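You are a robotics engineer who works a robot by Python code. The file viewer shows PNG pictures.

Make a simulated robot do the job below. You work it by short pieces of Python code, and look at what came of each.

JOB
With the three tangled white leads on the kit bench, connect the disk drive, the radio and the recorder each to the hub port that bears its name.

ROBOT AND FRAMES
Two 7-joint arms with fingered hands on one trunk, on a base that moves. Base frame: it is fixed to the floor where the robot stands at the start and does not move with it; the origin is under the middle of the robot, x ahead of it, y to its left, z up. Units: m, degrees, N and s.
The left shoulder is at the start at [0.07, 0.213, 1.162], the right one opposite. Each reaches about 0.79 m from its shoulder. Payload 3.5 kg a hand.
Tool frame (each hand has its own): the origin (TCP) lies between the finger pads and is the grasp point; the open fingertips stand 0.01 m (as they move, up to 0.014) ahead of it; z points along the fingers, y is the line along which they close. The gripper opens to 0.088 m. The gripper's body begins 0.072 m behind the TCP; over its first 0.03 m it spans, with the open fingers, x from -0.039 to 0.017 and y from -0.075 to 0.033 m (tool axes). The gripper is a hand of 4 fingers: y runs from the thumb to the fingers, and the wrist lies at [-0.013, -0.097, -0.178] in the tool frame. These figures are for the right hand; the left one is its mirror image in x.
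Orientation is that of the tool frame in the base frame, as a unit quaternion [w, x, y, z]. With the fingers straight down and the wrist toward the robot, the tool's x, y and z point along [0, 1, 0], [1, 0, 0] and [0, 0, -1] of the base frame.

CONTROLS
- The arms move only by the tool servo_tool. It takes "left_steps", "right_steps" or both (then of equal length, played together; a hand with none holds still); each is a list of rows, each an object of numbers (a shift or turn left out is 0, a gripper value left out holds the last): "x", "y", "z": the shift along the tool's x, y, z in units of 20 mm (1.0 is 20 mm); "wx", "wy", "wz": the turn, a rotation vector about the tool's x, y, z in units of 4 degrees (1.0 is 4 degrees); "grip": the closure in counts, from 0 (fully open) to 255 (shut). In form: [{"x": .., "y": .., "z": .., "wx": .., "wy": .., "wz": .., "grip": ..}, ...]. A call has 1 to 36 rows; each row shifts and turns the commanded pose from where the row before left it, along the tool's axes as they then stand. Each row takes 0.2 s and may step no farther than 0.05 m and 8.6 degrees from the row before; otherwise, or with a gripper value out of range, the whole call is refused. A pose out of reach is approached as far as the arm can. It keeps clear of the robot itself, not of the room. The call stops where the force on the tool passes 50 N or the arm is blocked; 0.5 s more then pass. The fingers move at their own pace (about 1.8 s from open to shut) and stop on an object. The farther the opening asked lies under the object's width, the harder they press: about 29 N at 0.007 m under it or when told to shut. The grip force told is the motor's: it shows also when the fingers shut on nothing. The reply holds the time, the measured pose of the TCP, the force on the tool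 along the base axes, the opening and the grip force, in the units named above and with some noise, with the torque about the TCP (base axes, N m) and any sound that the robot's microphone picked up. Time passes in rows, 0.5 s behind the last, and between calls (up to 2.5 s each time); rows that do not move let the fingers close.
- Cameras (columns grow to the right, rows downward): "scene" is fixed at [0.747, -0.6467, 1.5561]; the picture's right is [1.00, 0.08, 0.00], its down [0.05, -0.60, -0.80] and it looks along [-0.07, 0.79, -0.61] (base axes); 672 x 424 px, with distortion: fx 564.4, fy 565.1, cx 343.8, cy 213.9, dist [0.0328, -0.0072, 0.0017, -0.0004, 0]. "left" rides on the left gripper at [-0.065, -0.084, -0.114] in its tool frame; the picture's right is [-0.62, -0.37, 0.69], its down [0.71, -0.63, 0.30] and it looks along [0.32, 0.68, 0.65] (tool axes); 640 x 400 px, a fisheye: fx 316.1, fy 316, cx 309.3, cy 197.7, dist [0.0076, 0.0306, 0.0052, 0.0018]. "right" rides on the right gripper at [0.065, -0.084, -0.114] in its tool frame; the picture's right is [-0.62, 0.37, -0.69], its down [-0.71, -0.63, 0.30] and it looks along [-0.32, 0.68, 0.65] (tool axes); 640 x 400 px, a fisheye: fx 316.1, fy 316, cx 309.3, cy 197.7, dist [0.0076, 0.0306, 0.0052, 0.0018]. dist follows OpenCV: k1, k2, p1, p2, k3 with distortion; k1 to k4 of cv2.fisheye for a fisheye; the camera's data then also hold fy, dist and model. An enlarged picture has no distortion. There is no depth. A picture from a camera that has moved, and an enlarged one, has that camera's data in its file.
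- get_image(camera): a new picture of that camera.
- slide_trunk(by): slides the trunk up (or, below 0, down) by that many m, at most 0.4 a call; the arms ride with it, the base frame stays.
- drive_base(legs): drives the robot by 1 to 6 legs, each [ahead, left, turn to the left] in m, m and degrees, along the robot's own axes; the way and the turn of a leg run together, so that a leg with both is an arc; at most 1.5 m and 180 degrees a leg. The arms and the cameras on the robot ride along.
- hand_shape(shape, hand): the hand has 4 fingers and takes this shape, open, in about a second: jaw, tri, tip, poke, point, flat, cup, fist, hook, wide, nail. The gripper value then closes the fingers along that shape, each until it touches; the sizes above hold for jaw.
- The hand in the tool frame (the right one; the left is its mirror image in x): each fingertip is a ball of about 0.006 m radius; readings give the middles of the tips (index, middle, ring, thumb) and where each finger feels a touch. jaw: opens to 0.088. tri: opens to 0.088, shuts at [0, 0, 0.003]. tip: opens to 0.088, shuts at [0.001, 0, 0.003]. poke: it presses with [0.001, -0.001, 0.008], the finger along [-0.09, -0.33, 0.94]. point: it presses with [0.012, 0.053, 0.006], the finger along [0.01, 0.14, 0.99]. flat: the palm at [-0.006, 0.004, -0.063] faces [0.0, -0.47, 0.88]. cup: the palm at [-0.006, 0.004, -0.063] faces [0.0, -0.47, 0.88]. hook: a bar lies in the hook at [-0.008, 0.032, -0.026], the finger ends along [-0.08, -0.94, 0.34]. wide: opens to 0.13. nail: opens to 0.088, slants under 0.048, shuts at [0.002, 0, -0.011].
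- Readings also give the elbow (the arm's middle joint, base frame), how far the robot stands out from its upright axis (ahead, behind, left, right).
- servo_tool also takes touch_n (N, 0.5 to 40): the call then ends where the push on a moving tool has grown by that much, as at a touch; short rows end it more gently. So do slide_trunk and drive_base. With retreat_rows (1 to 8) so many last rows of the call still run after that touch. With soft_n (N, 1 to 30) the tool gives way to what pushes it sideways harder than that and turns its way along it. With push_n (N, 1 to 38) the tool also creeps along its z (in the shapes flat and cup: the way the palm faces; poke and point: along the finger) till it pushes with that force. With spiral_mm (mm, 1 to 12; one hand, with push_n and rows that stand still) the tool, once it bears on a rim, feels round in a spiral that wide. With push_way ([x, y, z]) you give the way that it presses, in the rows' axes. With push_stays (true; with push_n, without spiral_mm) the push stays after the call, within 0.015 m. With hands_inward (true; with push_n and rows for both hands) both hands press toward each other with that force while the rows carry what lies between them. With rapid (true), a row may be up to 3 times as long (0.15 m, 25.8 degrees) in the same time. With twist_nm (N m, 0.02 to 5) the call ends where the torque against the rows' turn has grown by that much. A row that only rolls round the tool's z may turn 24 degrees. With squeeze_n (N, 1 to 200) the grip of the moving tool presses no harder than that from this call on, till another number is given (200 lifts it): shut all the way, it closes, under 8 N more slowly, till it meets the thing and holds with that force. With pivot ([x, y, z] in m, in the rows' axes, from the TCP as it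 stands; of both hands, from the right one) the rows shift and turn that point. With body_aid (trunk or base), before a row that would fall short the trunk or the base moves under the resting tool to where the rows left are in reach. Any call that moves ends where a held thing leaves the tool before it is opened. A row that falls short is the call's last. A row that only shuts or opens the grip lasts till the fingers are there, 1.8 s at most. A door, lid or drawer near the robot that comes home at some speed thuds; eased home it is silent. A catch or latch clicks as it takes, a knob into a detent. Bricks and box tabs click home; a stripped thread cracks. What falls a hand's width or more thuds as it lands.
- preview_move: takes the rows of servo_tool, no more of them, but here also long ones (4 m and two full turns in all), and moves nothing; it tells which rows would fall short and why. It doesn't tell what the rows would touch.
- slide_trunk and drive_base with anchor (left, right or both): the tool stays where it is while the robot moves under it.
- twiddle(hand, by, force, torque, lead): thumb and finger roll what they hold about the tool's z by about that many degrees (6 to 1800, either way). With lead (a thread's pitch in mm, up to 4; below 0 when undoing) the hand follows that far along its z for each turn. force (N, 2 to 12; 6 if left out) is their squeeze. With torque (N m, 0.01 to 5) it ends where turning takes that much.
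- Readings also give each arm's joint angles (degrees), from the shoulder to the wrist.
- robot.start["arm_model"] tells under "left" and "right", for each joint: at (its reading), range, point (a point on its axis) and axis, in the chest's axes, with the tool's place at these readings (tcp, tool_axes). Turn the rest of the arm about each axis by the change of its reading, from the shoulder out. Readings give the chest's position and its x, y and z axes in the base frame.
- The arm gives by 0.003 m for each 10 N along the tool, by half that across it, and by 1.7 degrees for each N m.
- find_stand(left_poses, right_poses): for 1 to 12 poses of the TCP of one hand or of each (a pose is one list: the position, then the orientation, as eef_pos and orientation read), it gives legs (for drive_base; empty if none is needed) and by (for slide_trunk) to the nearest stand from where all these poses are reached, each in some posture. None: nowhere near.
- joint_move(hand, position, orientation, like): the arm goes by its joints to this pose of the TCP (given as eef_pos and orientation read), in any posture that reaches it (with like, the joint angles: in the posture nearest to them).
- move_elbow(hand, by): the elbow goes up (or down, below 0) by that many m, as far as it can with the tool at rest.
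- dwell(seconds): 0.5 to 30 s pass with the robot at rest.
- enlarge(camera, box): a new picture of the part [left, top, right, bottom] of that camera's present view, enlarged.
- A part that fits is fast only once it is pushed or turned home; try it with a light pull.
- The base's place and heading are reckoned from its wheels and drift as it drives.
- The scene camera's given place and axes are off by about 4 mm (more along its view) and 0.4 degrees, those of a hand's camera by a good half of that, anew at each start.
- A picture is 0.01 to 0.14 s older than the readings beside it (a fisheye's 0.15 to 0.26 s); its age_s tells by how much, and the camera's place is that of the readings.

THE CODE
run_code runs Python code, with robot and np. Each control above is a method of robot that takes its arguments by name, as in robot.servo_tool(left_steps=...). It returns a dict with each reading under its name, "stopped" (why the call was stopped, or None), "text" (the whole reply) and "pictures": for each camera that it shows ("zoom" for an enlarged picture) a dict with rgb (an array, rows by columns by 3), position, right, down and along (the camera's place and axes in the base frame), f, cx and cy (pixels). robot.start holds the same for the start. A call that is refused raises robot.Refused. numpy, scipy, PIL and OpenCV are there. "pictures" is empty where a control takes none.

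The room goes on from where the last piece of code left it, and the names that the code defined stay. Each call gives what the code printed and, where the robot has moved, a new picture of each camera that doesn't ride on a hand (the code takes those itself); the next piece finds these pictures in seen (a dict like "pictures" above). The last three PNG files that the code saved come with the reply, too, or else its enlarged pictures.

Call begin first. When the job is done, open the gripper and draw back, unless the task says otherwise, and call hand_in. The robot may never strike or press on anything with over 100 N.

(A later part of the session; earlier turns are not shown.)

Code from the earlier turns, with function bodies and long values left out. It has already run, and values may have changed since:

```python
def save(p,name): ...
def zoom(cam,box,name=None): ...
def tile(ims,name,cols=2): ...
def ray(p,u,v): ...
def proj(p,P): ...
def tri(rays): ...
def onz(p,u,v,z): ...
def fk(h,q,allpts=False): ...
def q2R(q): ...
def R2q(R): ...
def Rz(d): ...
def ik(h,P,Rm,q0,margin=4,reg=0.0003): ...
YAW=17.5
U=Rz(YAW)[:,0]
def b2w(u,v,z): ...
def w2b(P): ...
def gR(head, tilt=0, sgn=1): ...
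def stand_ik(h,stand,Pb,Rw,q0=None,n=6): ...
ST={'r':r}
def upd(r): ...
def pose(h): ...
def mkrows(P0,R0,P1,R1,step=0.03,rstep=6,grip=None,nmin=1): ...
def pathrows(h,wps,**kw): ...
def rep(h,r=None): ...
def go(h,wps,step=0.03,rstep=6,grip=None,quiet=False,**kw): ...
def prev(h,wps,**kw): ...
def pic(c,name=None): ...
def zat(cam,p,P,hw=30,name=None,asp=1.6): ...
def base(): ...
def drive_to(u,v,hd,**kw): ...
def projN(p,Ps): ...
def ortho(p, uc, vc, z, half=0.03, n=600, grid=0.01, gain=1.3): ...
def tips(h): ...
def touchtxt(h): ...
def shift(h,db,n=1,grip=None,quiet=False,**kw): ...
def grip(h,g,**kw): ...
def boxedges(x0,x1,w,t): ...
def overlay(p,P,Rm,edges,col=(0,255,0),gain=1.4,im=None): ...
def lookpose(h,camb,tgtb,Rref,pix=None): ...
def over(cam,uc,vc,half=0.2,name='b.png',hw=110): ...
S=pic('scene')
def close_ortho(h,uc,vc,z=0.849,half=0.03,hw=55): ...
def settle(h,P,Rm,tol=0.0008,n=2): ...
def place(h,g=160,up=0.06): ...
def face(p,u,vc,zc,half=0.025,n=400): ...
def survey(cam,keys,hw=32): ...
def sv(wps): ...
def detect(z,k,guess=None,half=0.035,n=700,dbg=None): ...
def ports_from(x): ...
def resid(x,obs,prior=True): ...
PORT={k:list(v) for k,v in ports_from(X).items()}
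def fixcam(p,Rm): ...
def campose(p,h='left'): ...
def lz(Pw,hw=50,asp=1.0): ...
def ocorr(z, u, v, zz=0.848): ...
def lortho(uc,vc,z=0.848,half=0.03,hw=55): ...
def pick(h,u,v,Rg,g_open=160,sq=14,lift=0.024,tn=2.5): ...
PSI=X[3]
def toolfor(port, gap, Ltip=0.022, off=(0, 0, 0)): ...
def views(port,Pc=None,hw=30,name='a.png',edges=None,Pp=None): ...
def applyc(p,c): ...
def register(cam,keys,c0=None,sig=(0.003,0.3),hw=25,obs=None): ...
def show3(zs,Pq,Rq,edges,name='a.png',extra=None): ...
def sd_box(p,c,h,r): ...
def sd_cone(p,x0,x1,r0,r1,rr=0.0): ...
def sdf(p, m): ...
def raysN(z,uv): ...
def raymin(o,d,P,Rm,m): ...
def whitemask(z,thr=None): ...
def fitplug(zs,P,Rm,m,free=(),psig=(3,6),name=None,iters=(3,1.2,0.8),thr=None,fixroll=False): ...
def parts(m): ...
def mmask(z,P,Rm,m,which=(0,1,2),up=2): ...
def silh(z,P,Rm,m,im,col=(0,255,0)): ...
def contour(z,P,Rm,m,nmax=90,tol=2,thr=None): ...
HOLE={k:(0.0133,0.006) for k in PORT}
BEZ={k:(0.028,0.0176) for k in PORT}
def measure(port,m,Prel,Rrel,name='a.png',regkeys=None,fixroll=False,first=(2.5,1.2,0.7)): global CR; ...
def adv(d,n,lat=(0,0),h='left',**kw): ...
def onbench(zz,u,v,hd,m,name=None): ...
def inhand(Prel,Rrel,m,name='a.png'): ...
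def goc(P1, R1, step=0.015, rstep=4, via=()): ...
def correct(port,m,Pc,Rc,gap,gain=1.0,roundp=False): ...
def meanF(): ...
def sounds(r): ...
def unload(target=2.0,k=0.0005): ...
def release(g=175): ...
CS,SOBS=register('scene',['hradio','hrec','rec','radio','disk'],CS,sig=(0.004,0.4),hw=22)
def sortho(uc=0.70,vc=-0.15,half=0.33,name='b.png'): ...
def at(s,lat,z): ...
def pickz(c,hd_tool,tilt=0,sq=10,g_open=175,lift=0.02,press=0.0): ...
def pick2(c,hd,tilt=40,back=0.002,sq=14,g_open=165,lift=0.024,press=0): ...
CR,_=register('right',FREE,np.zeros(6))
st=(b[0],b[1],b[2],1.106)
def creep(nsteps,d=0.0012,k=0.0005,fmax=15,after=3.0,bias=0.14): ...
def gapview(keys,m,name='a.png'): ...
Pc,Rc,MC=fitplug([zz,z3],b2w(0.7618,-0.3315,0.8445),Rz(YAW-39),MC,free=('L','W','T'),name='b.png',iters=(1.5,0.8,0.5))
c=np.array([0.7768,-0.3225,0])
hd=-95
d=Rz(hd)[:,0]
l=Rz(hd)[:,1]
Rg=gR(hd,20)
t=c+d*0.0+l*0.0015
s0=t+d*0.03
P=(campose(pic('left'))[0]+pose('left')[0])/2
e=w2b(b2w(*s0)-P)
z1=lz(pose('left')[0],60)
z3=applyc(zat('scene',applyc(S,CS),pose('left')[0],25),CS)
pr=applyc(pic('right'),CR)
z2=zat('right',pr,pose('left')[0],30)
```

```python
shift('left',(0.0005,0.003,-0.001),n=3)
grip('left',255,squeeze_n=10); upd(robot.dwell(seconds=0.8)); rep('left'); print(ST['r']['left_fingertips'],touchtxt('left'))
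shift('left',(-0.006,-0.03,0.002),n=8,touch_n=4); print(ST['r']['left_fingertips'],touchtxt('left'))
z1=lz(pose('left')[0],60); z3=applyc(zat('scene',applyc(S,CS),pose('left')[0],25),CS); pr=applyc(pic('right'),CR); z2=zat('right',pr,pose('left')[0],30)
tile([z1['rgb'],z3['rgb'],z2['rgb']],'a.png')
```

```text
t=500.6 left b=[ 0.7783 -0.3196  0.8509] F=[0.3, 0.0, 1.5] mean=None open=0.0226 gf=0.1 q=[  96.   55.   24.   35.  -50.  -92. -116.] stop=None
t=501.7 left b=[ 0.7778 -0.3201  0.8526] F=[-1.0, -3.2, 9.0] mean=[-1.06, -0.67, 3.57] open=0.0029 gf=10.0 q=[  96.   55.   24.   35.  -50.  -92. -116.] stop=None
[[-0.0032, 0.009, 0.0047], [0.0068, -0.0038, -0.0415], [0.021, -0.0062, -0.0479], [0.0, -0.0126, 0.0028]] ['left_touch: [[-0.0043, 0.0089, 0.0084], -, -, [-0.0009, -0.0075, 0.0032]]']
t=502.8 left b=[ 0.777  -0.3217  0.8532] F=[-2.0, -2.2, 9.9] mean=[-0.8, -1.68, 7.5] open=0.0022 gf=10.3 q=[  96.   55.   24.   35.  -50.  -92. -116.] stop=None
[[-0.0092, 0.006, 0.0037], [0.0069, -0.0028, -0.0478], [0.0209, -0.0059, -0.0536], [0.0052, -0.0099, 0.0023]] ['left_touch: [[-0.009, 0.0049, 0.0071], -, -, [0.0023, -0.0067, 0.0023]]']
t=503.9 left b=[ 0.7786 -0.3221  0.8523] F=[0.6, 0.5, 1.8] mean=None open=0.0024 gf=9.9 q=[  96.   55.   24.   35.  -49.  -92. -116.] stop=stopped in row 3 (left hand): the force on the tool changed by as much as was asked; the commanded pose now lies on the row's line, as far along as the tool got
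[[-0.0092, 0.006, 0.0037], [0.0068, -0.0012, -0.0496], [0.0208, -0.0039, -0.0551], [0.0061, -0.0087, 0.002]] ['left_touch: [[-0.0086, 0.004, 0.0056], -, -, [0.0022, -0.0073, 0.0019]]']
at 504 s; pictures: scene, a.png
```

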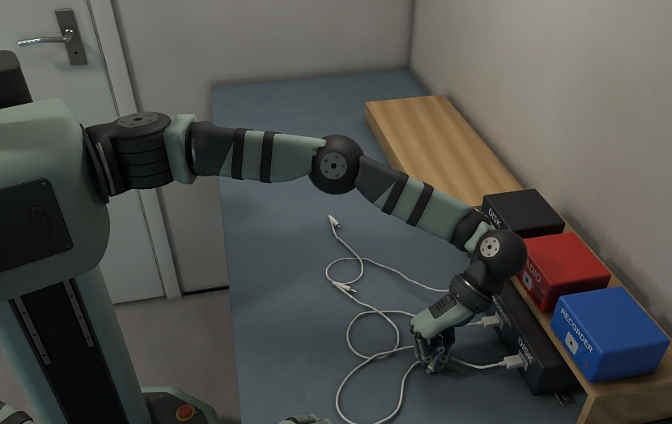

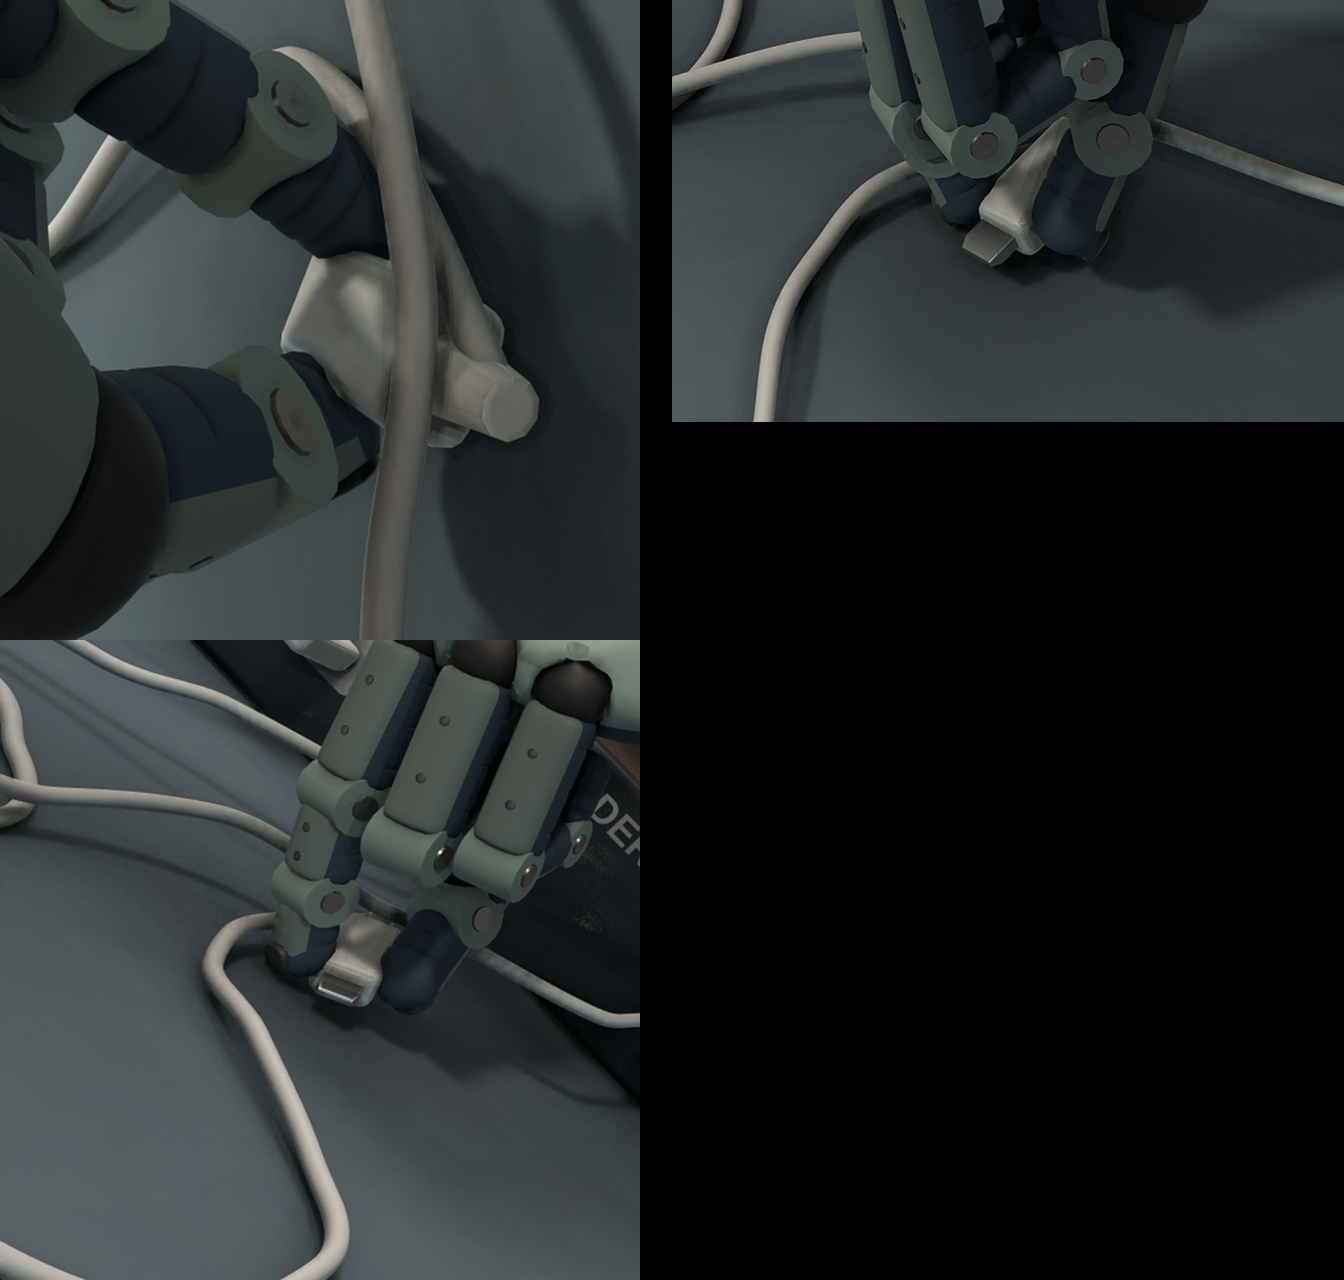

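```python
shift('left',(-0.003,-0.012,0.003),n=4); print(ST['r']['left_fingertips'],touchtxt('left'))
shift('left',(-0.003,-0.018,0.003),n=4); print(ST['r']['left_fingertips'],touchtxt('left'))
wp=[(b2w(0.772,-0.362,0.861),gR(-50,20)),(b2w(0.775,-0.362,0.861),gR(15,20))]
go('left',wp,rstep=4); print(ST['r']['left_fingertips'],touchtxt('left'))
z1=lz(pose('left')[0],80); z3=applyc(zat('scene',applyc(S,CS),pose('left')[0],35),CS); pr=applyc(pic('right'),CR); z2=zat('right',pr,pose('left')[0],45)
tile([z1['rgb'],z3['rgb'],z2['rgb']],'a.png')
```

```text
t=505.2 left b=[ 0.7752 -0.3342  0.8573] F=[0.8, 0.3, -0.4] mean=None open=0.0005 gf=4.2 q=[  96.   54.   25.   34.  -48.  -92. -117.] stop=None
[[-0.0018, 0.0084, 0.0047], [0.0066, -0.0011, -0.0491], [0.0203, -0.0038, -0.0539], [0.0008, -0.0122, 0.0035]] ['left_touch: [[0.0001, 0.0046, 0.0047], -, -, [0.0001, -0.0081, 0.0027]]']
t=506.4 left b=[ 0.7741 -0.3516  0.859 ] F=[0.0, -0.6, 0.1] mean=None open=0.0005 gf=4.7 q=[  95.   51.   28.   31.  -42.  -94. -120.] stop=None
[[-0.0018, 0.0084, 0.0047], [0.0066, -0.0011, -0.0491], [0.0203, -0.0038, -0.0539], [0.0008, -0.0122, 0.0035]] ['left_touch: [[-0.0002, 0.0054, 0.0052], -, -, [-0.0005, -0.0087, 0.0029]]']
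t=513.3 left b=[ 0.774  -0.3633  0.8626] F=[-0.4, 1.1, -1.1] mean=None open=0.0004 gf=4.4 q=[133.  18. -28. 103. -15.  14. -38.] stop=None
   err mm [-1.  -1.3  1.6] deg 0.19
[[-0.0018, 0.0084, 0.0047], [0.0066, -0.0011, -0.0491], [0.0212, -0.004, -0.0529], [0.0018, -0.0113, 0.0033]] ['left_touch: [[0.0008, 0.005, 0.0053], -, -, [0.0009, -0.0087, 0.0029]]']
at 513 s; pictures: scene, a.png
```

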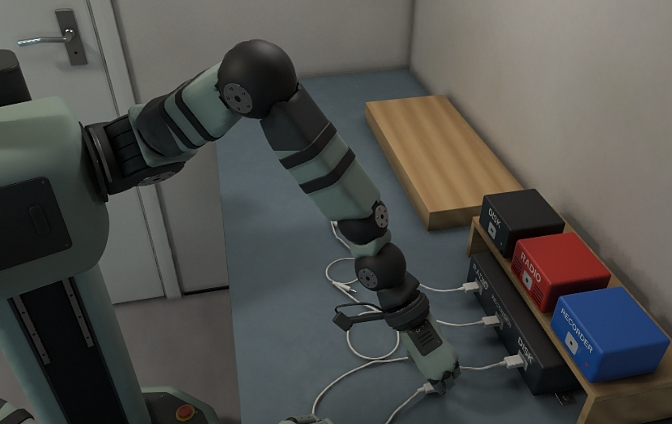

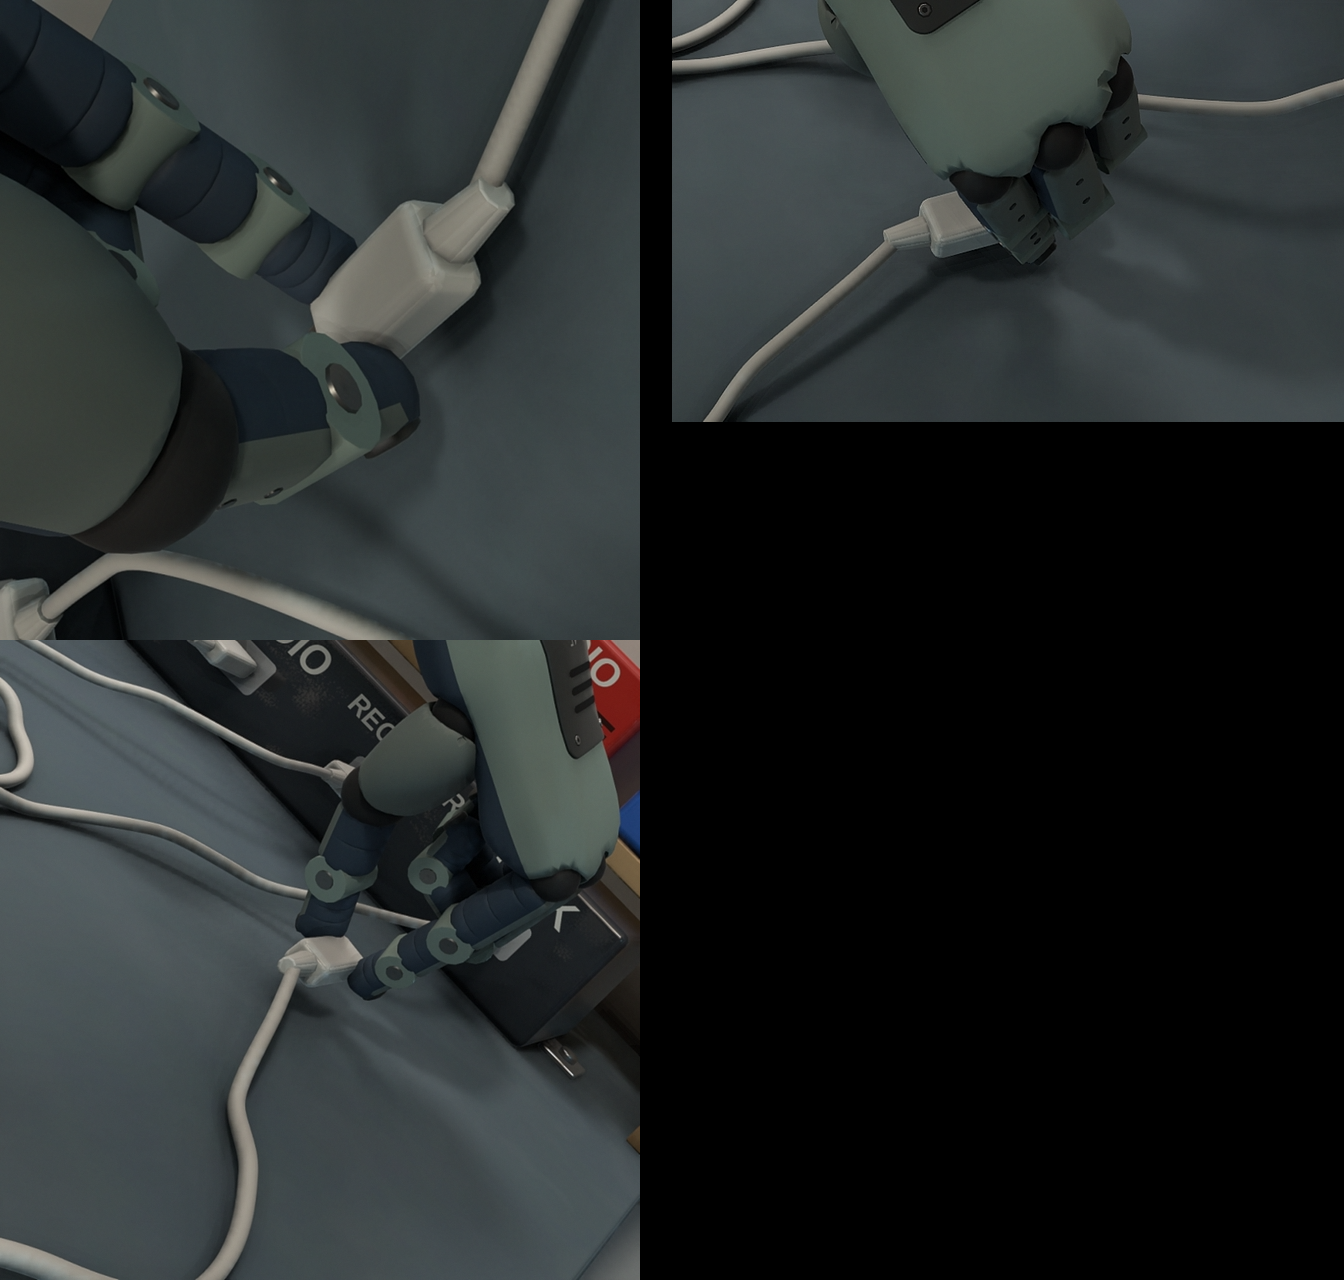

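```python
shift('left',(0,0,-0.005),n=2)
shift('left',(0,0,-0.012),n=12,touch_n=1.8)
upd(robot.servo_tool(left_steps=[{'grip':x} for x in (240,230,220,205,190,178)]+[{}])); rep('left'); print(sounds(ST['r']))
shift('left',(0,0,0.035),n=5)
go('left',[(b2w(0.778,-0.385,0.895),gR(8,40))]); upd(robot.dwell(seconds=1))
o1,zz=lortho(0.768,-0.363,z=0.8485,half=0.03,hw=55); z3=applyc(zat('scene',applyc(S,CS),b2w(0.768,-0.363,0.845),20),CS)
tile([o1,ortho(z3,0.768,-0.363,0.8485,half=0.03)],'a.png')
```

```text
t=514.0 left b=[ 0.7734 -0.362   0.8564] F=[-0.3, 0.1, 0.2] mean=None open=0.0004 gf=4.5 q=[133.  18. -27. 103. -15.  14. -38.] stop=None
t=516.3 left b=[ 0.7747 -0.3623  0.8519] F=[0.1, -0.1, 0.7] mean=None open=0.0003 gf=4.8 q=[132.  19. -27. 103. -15.  15. -38.] stop=stopped in row 9 (left hand): the force on the tool changed by as much as was asked; the commanded pose now lies on the row's line, as far along as the tool got
t=519.0 left b=[ 0.7743 -0.3614  0.851 ] F=[-0.4, -0.3, 0.2] mean=[-0.23, -0.09, 0.33] open=0.0252 gf=0.0 q=[132.  19. -27. 103. -15.  15. -38.] stop=None
[]
t=520.4 left b=[ 0.774  -0.3628  0.8866] F=[0.6, 0.6, 0.7] mean=None open=0.0258 gf=0.1 q=[138.  17. -29. 104. -15.  10. -38.] stop=None
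t=521.7 left b=[ 0.7771 -0.3859  0.8961] F=[-0.1, 0.4, 0.9] mean=None open=0.0258 gf=0.0 q=[132.   6. -26. 108.  -5.  26. -41.] stop=None
   err mm [-0.9 -0.9  1.1] deg 0.3
at 523 s; pictures: scene, a.png
```

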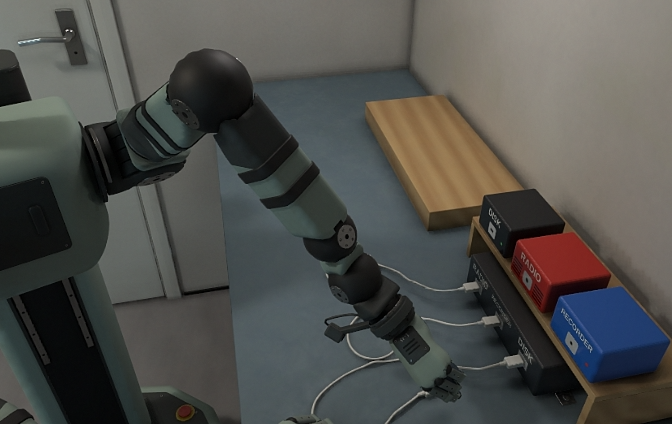

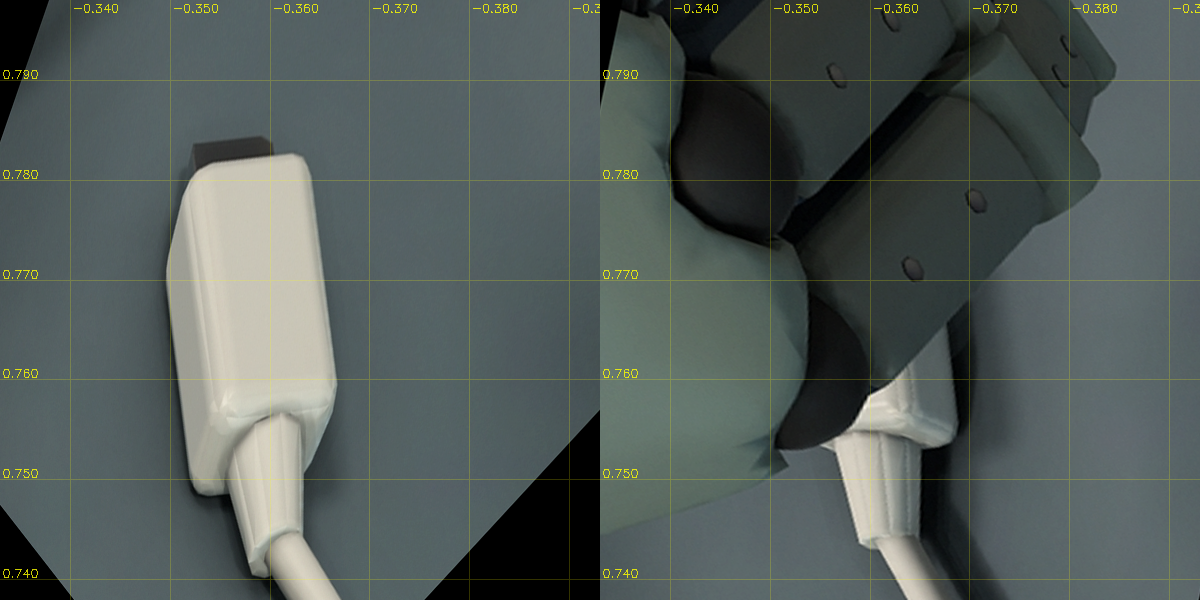

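```python
MC.update(L=25,W=12.2,T=8.8,r0=3.3,r1=2.4,Lr=9)
c,hd=onbench(zz,0.7688,-0.3592,6.5,MC,'b.png')
assert abs(c[0]-0.7688)<0.0025 and abs(c[1]+0.3592)<0.002 and abs(hd-6.5)<4
Prel,Rrel=pick2(c,hd,sq=12,back=0.003,g_open=178)
Prel,Rrel=inhand(Prel,Rrel,MC)
```

```text
plug [ 0.7653 -0.358   0.8481] yaw,pitch(down+),roll [ 7.1 -0.1  1.8] {}
on bench [ 0.77   -0.3596  0.8444] 7.1
corr [-0.0006 -0.0003]
t=527.2 left b=[ 0.7644 -0.3597  0.8491] F=[0.3, -0.7, 0.8] mean=None open=0.0255 gf=0.1 q=[127.   8. -26. 112.  -8.  37. -43.] stop=stopped in row 7 (left hand): the force on the tool changed by as much as was asked; the commanded pose now lies on the row's line, as far along as the tool got
[[ 0.7696 -0.3795  0.8463]
 [ 0.7646 -0.3396  0.8465]]
cam-based [ 0.7643 -0.359   0.8485]
t=528.5 left b=[ 0.7644 -0.3599  0.8493] F=[0.9, -0.2, 1.1] mean=[-0.15, -0.21, 2.24] open=0.0063 gf=10.1 q=[127.   8. -26. 112.  -8.  37. -43.] stop=None
[[0.0005, 0.0097, 0.0041], [0.0064, -0.0033, -0.0419], [0.0212, -0.0059, -0.0493], [-0.0004, -0.0099, 0.0034]] ['left_touch: [[-0.0012, 0.0072, 0.0043], -, -, [0.0003, -0.0072, 0.0026]]']
t=529.3 left b=[ 0.7648 -0.3599  0.8494] F=[1.4, 0.0, 4.5] mean=[0.69, -0.37, 2.39] open=0.0078 gf=10.8 q=[127.   8. -26. 112.  -8.  37. -43.] stop=None
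[[-0.001, 0.0103, 0.0031], [0.0069, -0.0029, -0.0479], [0.0212, -0.0047, -0.0542], [-0.0006, -0.0097, 0.0024]] ['left_touch: [[-0.0022, 0.0086, 0.0053], -, -, [0.0, -0.0058, 0.0024]]']
t=530.6 left b=[ 0.7655 -0.3609  0.8743] F=[-0.1, 1.2, 0.1] mean=None open=0.0083 gf=5.1 q=[131.   7. -27. 114.  -8.  34. -44.] stop=None
[[-0.001, 0.0103, 0.0031], [0.0072, -0.002, -0.0482], [0.021, -0.0042, -0.055], [-0.0001, -0.0114, 0.0034]] ['left_touch: [[-0.0005, 0.006, 0.003], -, -, [0.0, -0.0067, 0.003]]']
plug [ 0.7675 -0.3609  0.8686] yaw,pitch(down+),roll [ 6.8 -0.1 -5.2] {}
prior [1.6 1.2 6.7] fit [0.8 0.8 6.1] turn [-5.2 -0.3 -0.3]
at 531 s; pictures: scene, b.png, a.png
```

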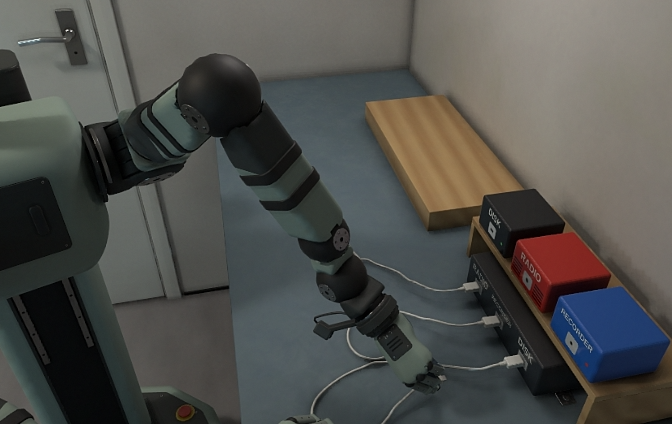

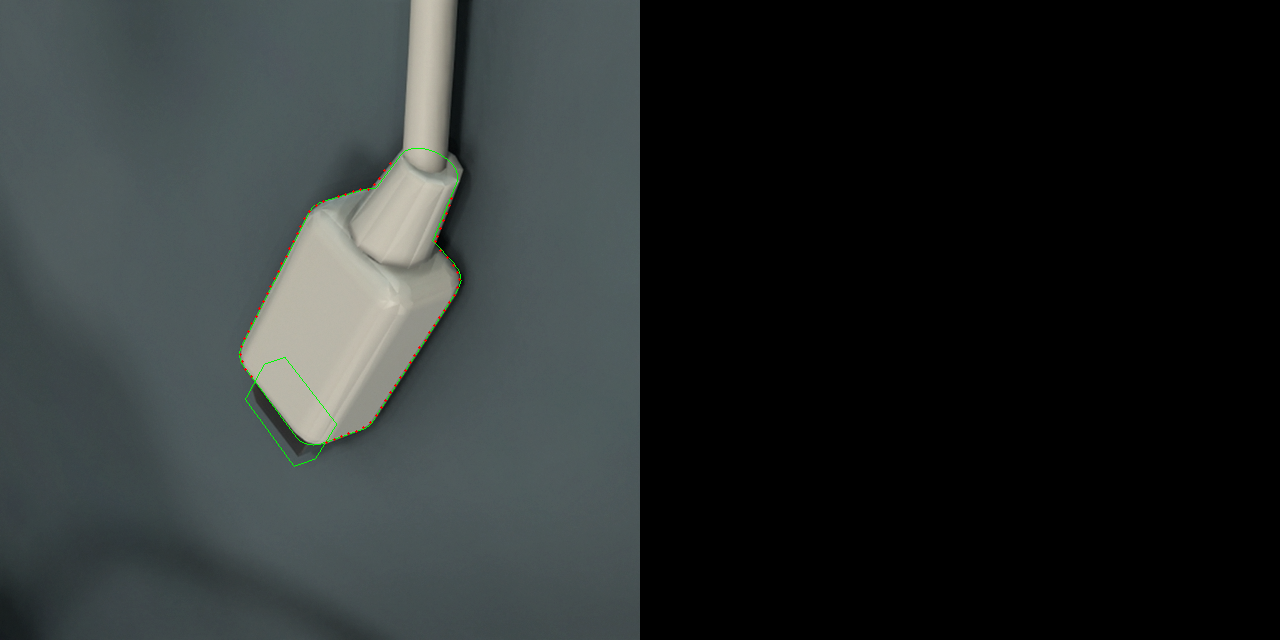

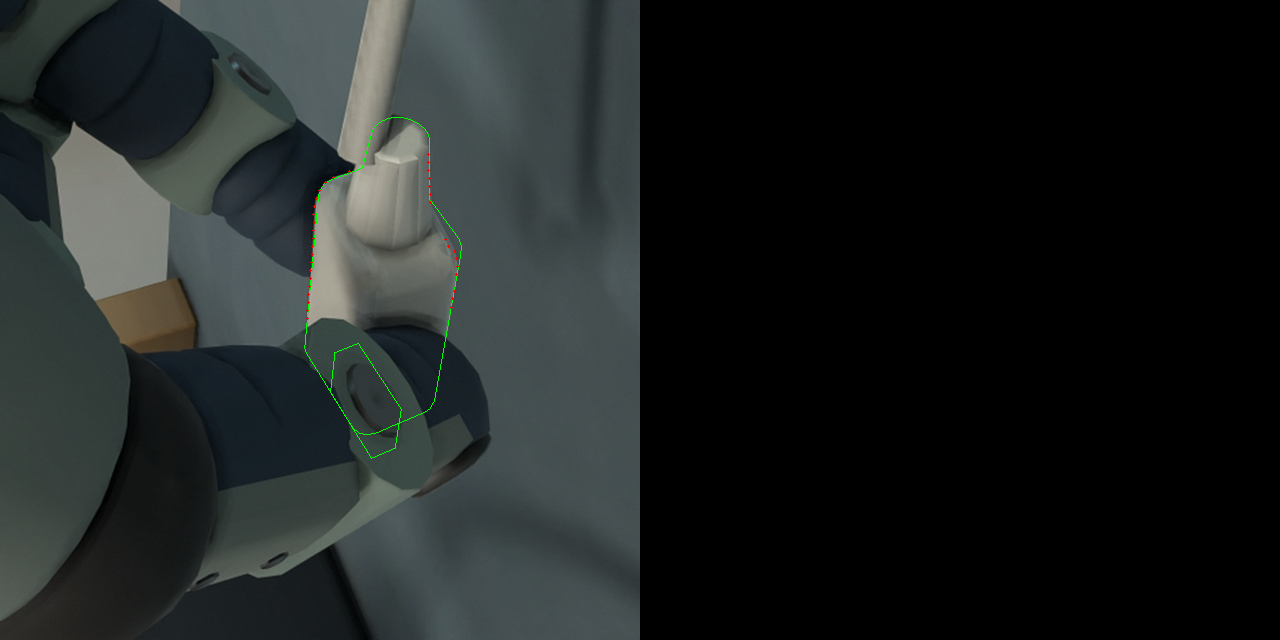

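```python
wp=[(b2w(0.785,-0.34,0.935),gR(7,40)),(b2w(0.82,-0.20,0.958),gR(5,40)),(b2w(0.865,-0.148,0.958),gR(1,40))]
prev('left',wp)
go('left',wp,step=0.015,rstep=3,touch_n=6); upd(robot.dwell(seconds=0.5)); print(ST['r']['left_fingertips'],touchtxt('left'))
Prel,Rrel=inhand(Prel,Rrel,MC,name=None)
Pt,Rt=toolfor('disk',0.014,Ltip=0.019)
goc(Pt,Rt)
FREE=['rec','radio']
Pc,Rc,P,Rm,e,zs=measure('disk',MC,Prel,Rrel); Prel,Rrel=Rm.T@(Pc-P),Rm.T@Rc
```

```text
every row is in reach
left fingertips at the last pose, as now bent (base frame): [[0.872, 0.109, 0.955], [0.843, 0.112, 0.999], [0.848, 0.116, 1.014], [0.866, 0.129, 0.956]]
t=542.5 left b=[ 0.8629 -0.1501  0.9563] F=[0.2, 0.8, -0.2] mean=None open=0.0062 gf=5.9 q=[153.  30. -73. 112. -54.  11. -91.] stop=None
   err mm [-2.1 -2.1 -1.7] deg 0.37
[[-0.001, 0.0096, 0.0049], [0.0072, -0.002, -0.0482], [0.0212, -0.0038, -0.054], [-0.0015, -0.011, 0.004]] ['left_touch: [[-0.0008, 0.0058, 0.0039], -, -, [-0.0012, -0.0073, 0.0027]]']
plug [ 0.867  -0.1481  0.9511] yaw,pitch(down+),roll [ 5.5  0.4 -4.8] {}
prior [0.8 0.8 6.1] fit [-0.3  0.8  5.5] turn [-0.3  0.1  4.3]
t=544.6 left b=[ 0.901  -0.1462  0.9604] F=[-0.1, 0.6, -1.0] mean=[-0.16, 0.21, 0.04] open=0.0062 gf=5.4 q=[150.  33. -72.  99. -53.   3. -88.] stop=None
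radio [-0.  -2.  -0.5]
rec [-0.  -1.8 -0.6]
right [-0.274   0.2607 -0.0695] [-0.059   0.0214  0.0993] rms 0.014034302557611223
left only: plug [ 0.9057 -0.1444  0.9556] yaw,pitch(down+),roll [2.5 0.2 0.7] {}
all: plug [ 0.9027 -0.1426  0.9564] yaw,pitch(down+),roll [-1.8  3.9 -4.1] {}
right+scene: plug [ 0.9004 -0.1434  0.9567] yaw,pitch(down+),roll [ 2.4 -0.9  4.2] {}
joint: plug [ 0.901  -0.1441  0.9566] yaw,pitch(down+),roll [1.  0.3 8.2] {}
tip - port (mm: along, left, up) [-17.1   1.8   2.7]  in tool [-2.8  0.   1.8] left-only in tool [0.2 0.2 5.6]
at 545 s; pictures: scene, a.png
```

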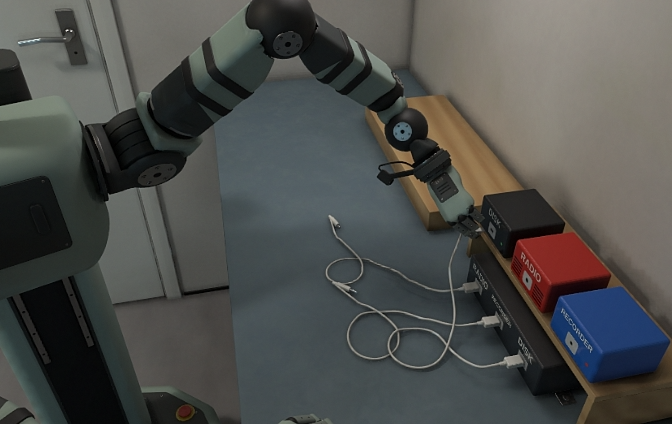

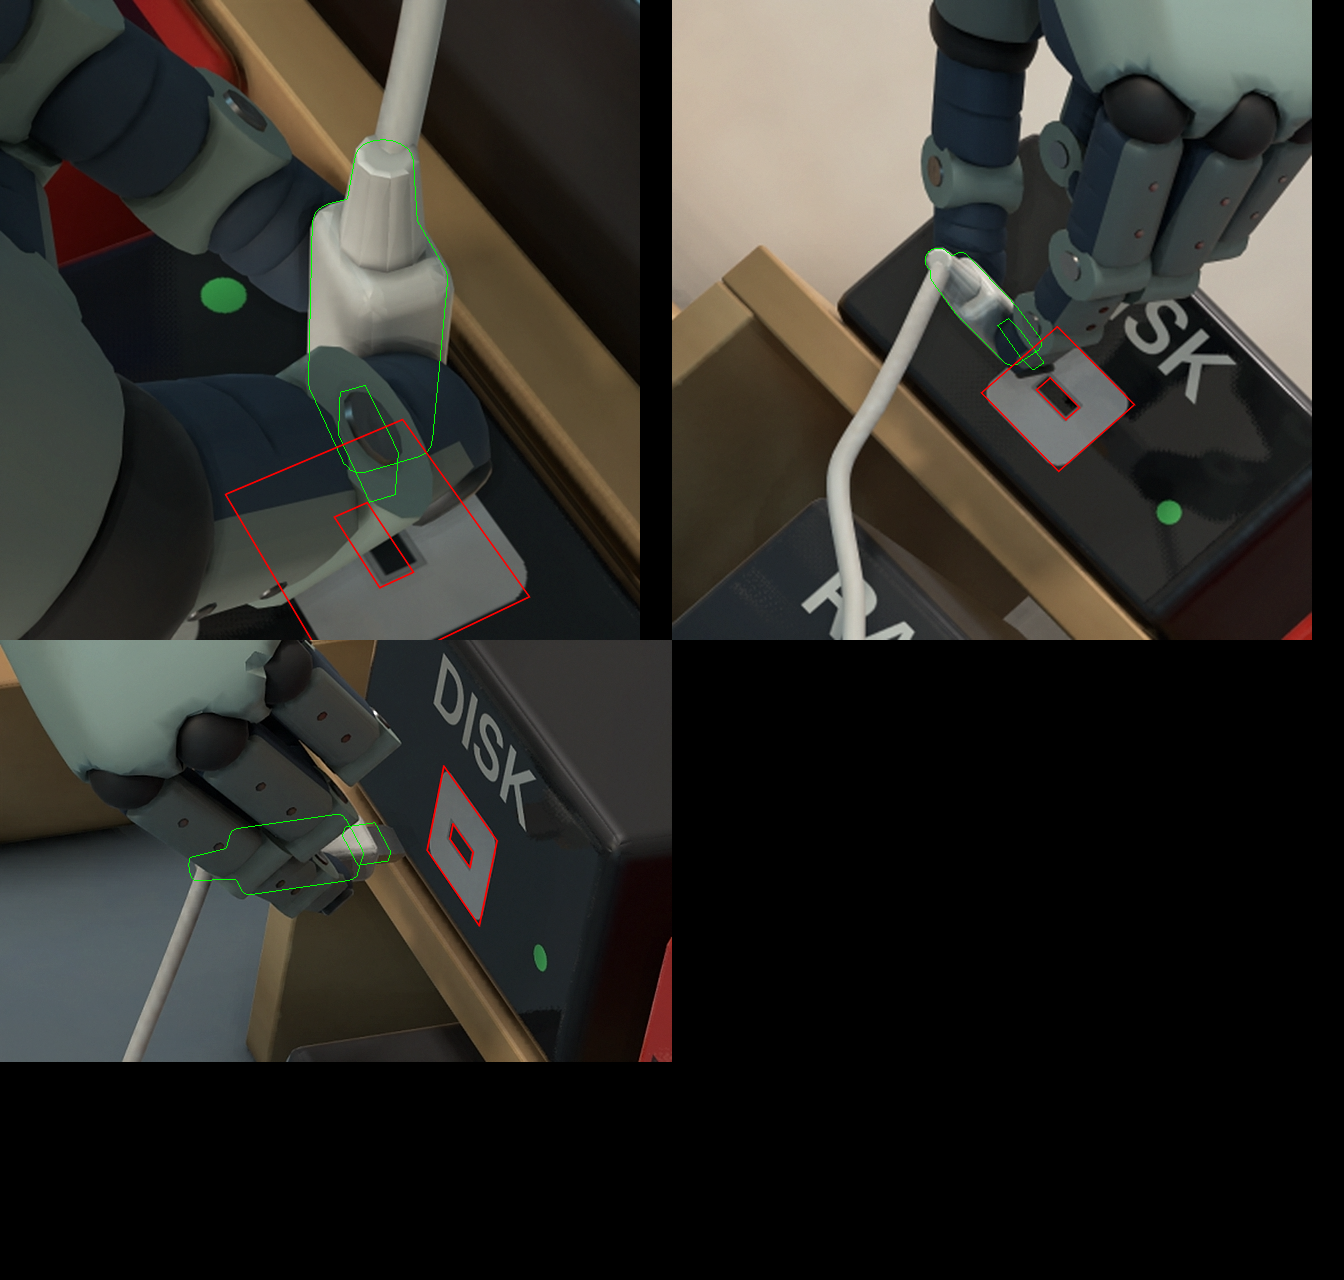

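```python
adv(0.007,4,lat=(-0.0018,-0.0024)); upd(robot.dwell(seconds=0.8))
def bigviews(port,m,Prel,name='a.png'):
    global CR
    CR,_=register('right',[k for k in PORT if k!=port and k in FREE],CR,sig=(0.002,0.3))
    z1=lz(pose('left')[0]+U*0.008,50); P,Rm=z1['tool']; Pq=P+Rm@Prel
    pr=applyc(pic('right'),CR); z2=applyc(zat('right',pr,Pq+U*0.008,13,asp=1.0),CR)
    z3=applyc(zat('scene',applyc(S,CS),Pq+U*0.012,13),CS)
    zs=[z1,z2,z3]; ims=[]
    for z in zs:
        im=np.clip(z['rgb']*1.5,0,255).astype(np.uint8); ims.append(im)
    tile(ims,name)
    return zs,P,Rm
zs,P,Rm=bigviews('disk',MC,Prel)
P1,R1,_=fitplug([zs[0]],P+Rm@np.array([0,0,0.005]),Rz(YAW+PSI),MC,iters=(2.5,1.2,0.7),psig=(2,5))
def drawfit(zs,Pc,Rc,m,port,name='b.png'):
    ims=[]
    for z in zs:
        im=np.clip(z['rgb']*1.5,0,255).astype(np.uint8); silh(z,Pc,Rc,m,im)
        overlay(z,b2w(*PORT[port]),Rz(YAW+PSI),boxedges(0,0,*HOLE[port])+boxedges(0,0,*BEZ[port]),col=(255,0,0),im=im); ims.append(im)
    tile(ims,name)
drawfit(zs,P1,R1,MC,'disk')
```

```text
t=545.7 left b=[ 0.9077 -0.1482  0.9573] F=[-0.7, -0.4, 0.8] mean=None open=0.006 gf=5.3 q=[149.  34. -72.  97. -52.   3. -87.] stop=None
    [[-0.001, 0.0096, 0.0049], [0.0072, -0.002, -0.0482], [0.0212, -0.0038, -0.054], [-0.0003, -0.0108, 0.0031]] ['left_touch: [[-0.0009, 0.0065, 0.0038], -, -, [-0.0003, -0.008, 0.0034]]'] []
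radio [-0.   0.1  0.2]
rec [-0.   0.   0.2]
right [-0.2564  0.262  -0.1437] [-0.0637  0.0355  0.0966] rms 0.0014529895827480438
plug [ 0.9108 -0.1466  0.9537] yaw,pitch(down+),roll [ 2.  -0.8  1.6] {}
at 547 s; pictures: scene, a.png, b.png
```

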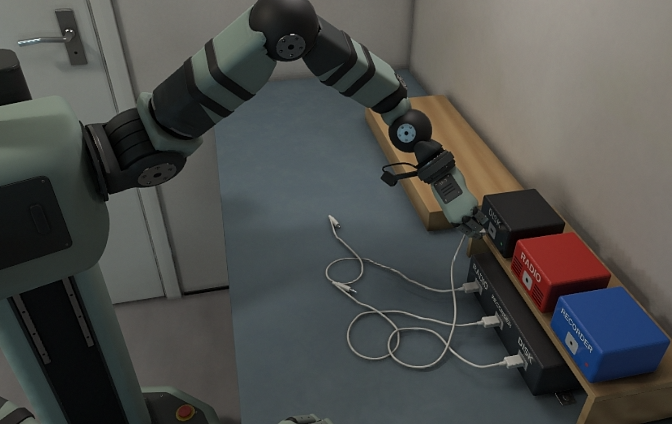

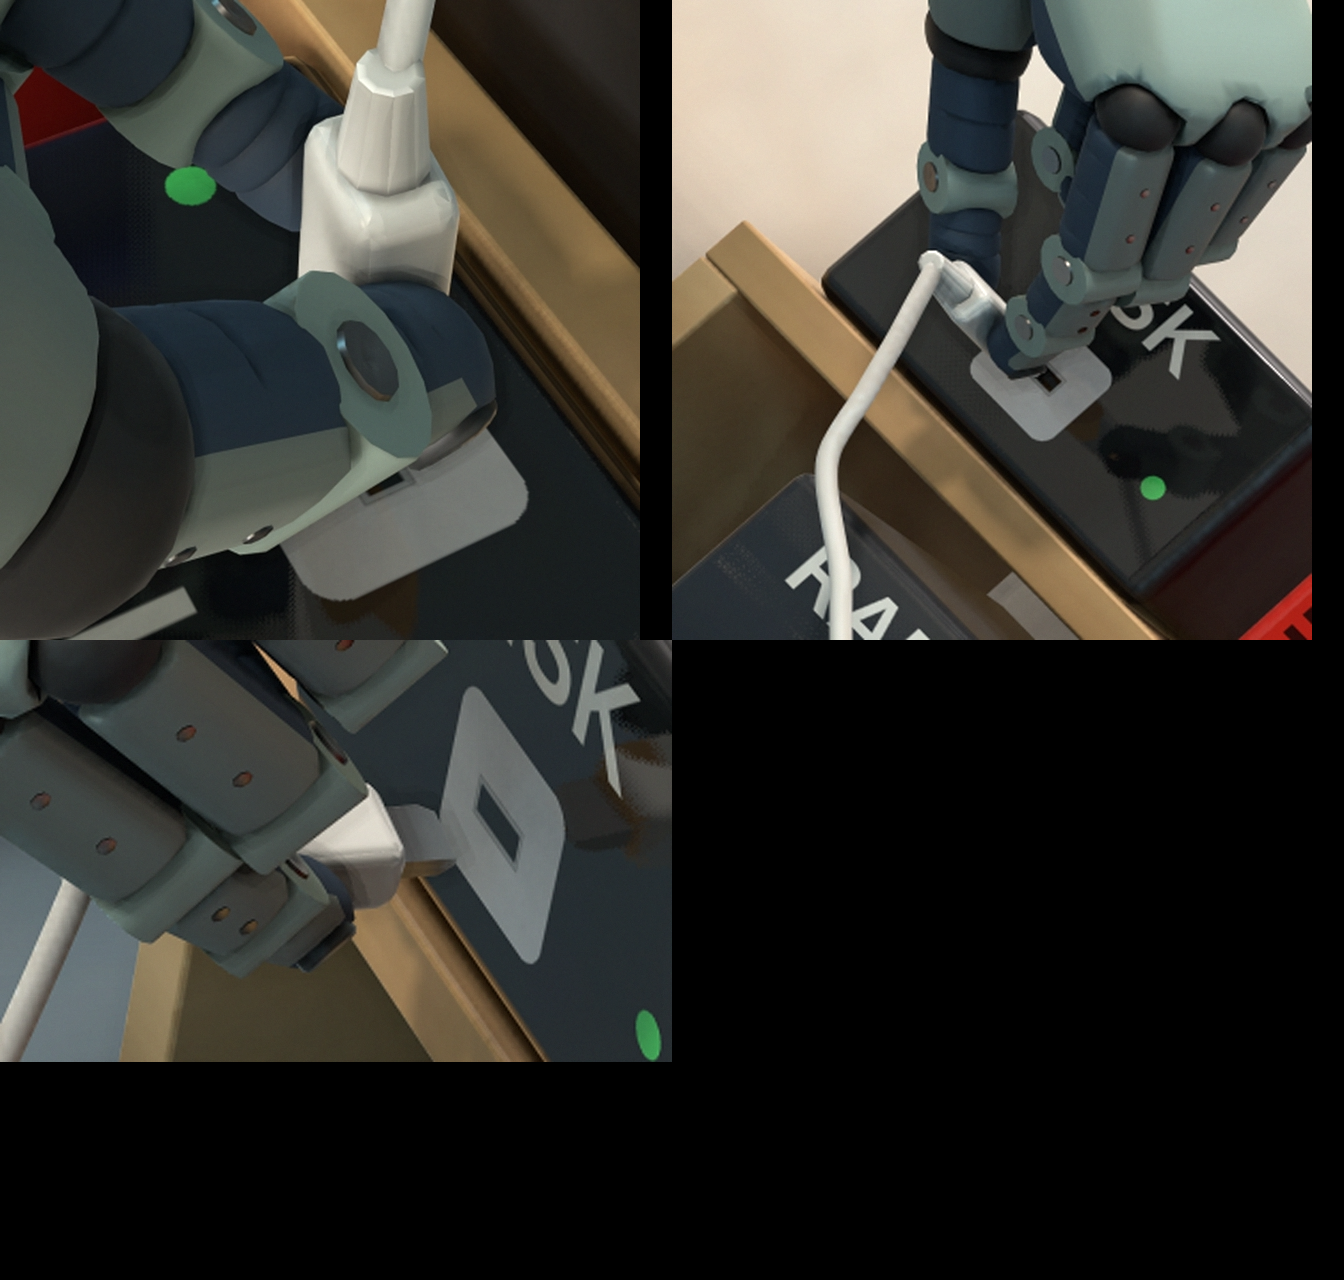

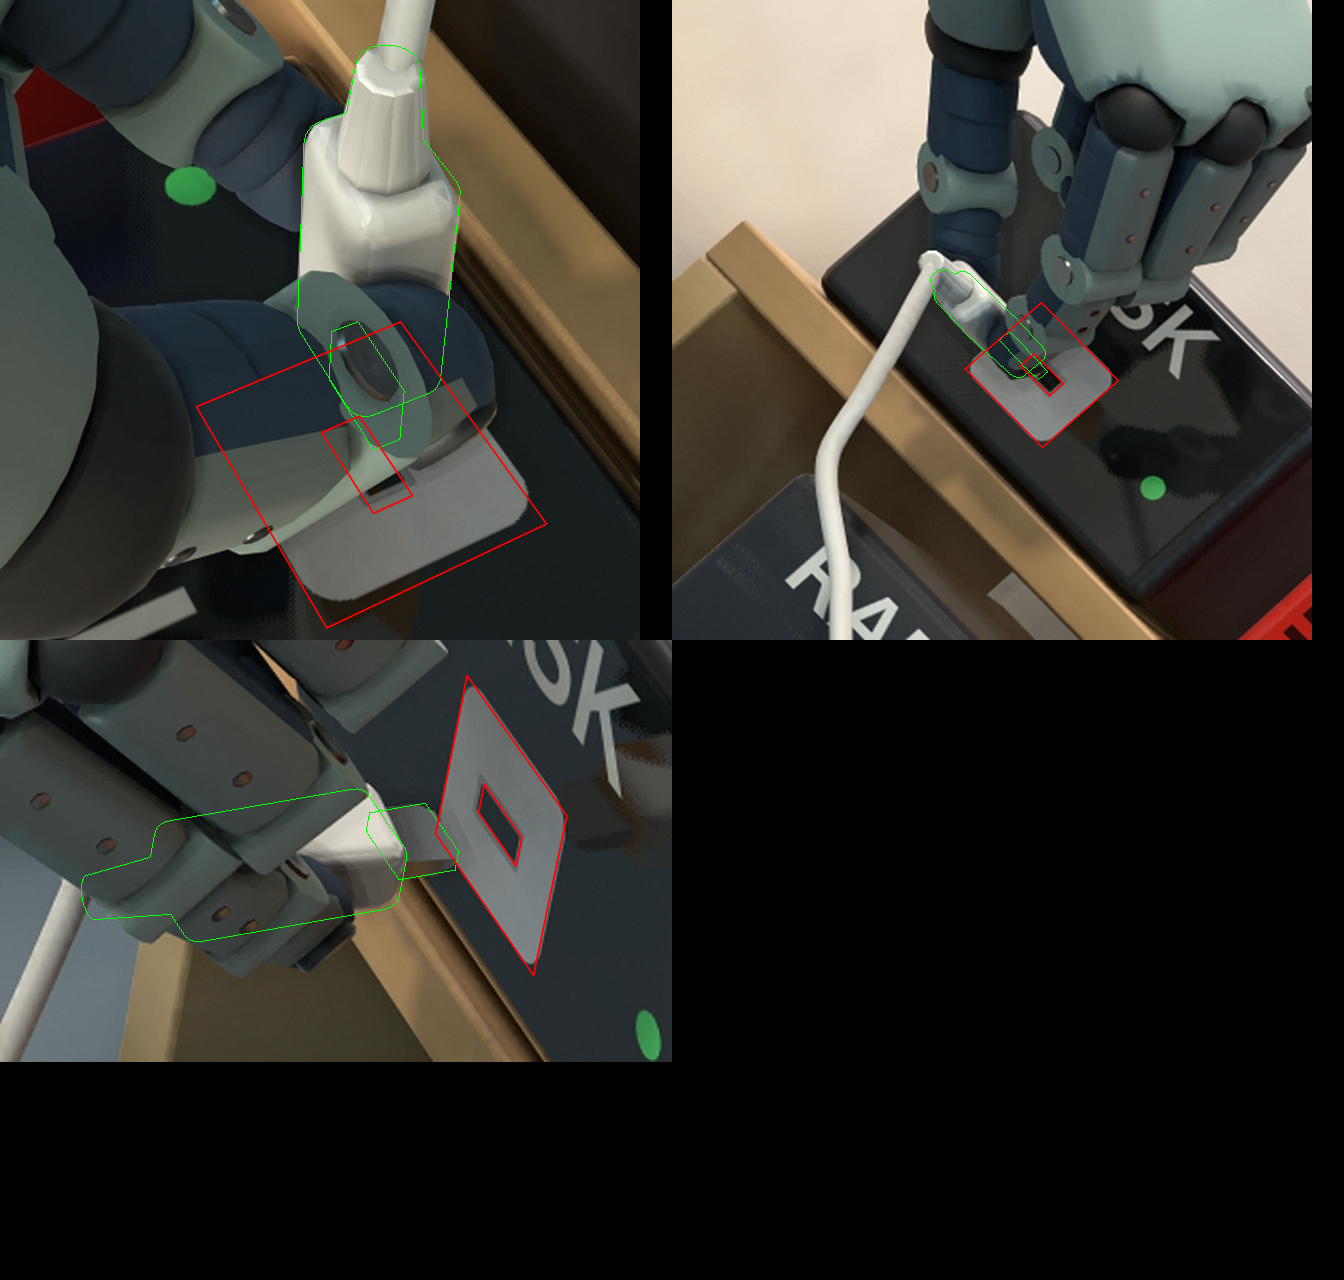

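```python
Prel,Rrel=Rm.T@(P1-P),Rm.T@R1
ustart=w2b(pose('left')[0])
adv(0.004,3,lat=(0.0003,-0.0001)); upd(robot.dwell(seconds=0.5))
creep(10,d=0.001,fmax=3.0,bias=0.1)
zs,P,Rm=bigviews('disk',MC,Prel)
P1,R1,_=fitplug([zs[0]],P+Rm@Prel,Rm@Rrel,MC,iters=(2.5,1.2,0.7),psig=(2,5))
```

```text
t=547.5 left b=[ 0.9116 -0.1453  0.9587] F=[-0.6, 0.4, 0.0] mean=None open=0.006 gf=5.4 q=[149.  35. -71.  96. -52.   2. -87.] stop=None
    [[-0.001, 0.0096, 0.0049], [0.0072, -0.002, -0.0482], [0.0212, -0.0038, -0.054], [-0.0003, -0.0108, 0.0031]] ['left_touch: [[-0.0011, 0.0059, 0.0034], -, -, [-0.0004, -0.007, 0.0027]]'] []
0 [5.1 1.5 1.1] F [-0.1 -0.3 -0.3] [-0.001, 0.0096, 0.0049] [-0.0003, -0.0108, 0.0031] 5.4 None []
1 [5.9 1.5 1. ] F [-0.   0.3 -0.1] [-0.001, 0.0096, 0.0049] [-0.0003, -0.0108, 0.0031] 5.6 None []
2 [6.3 2.4 0.2] F [-2.1  0.1 -0.2] [-0.001, 0.0096, 0.0049] [-0.0003, -0.0108, 0.0031] 5.6 None []
3 [6.3 2.4 0.4] F [-1.9 -0.1 -0.1] [-0.001, 0.0096, 0.0049] [-0.0003, -0.0108, 0.0031] 5.8 None []
4 [8.7 2.1 1.3] F [-2.4 -0.1  0.5] [-0.0015, 0.0095, 0.0034] [-0.0001, -0.01, 0.003] 11.3 None []
5 [8.3 0.4 0.5] F [-3.3  0.1  0.4] [-0.0012, 0.0078, 0.0034] [-0.0013, -0.0101, 0.0031] 11.8 None []
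radio [-0.   0.1  0.6]
rec [-0.  -0.   0.6]
right [-0.0922  0.4096 -0.334 ] [-0.0936  0.0652  0.0928] rms 0.012793081751084137
plug [ 0.9183 -0.1457  0.9546] yaw,pitch(down+),roll [5.  1.2 0.6] {}
at 554 s; pictures: scene, a.png
```

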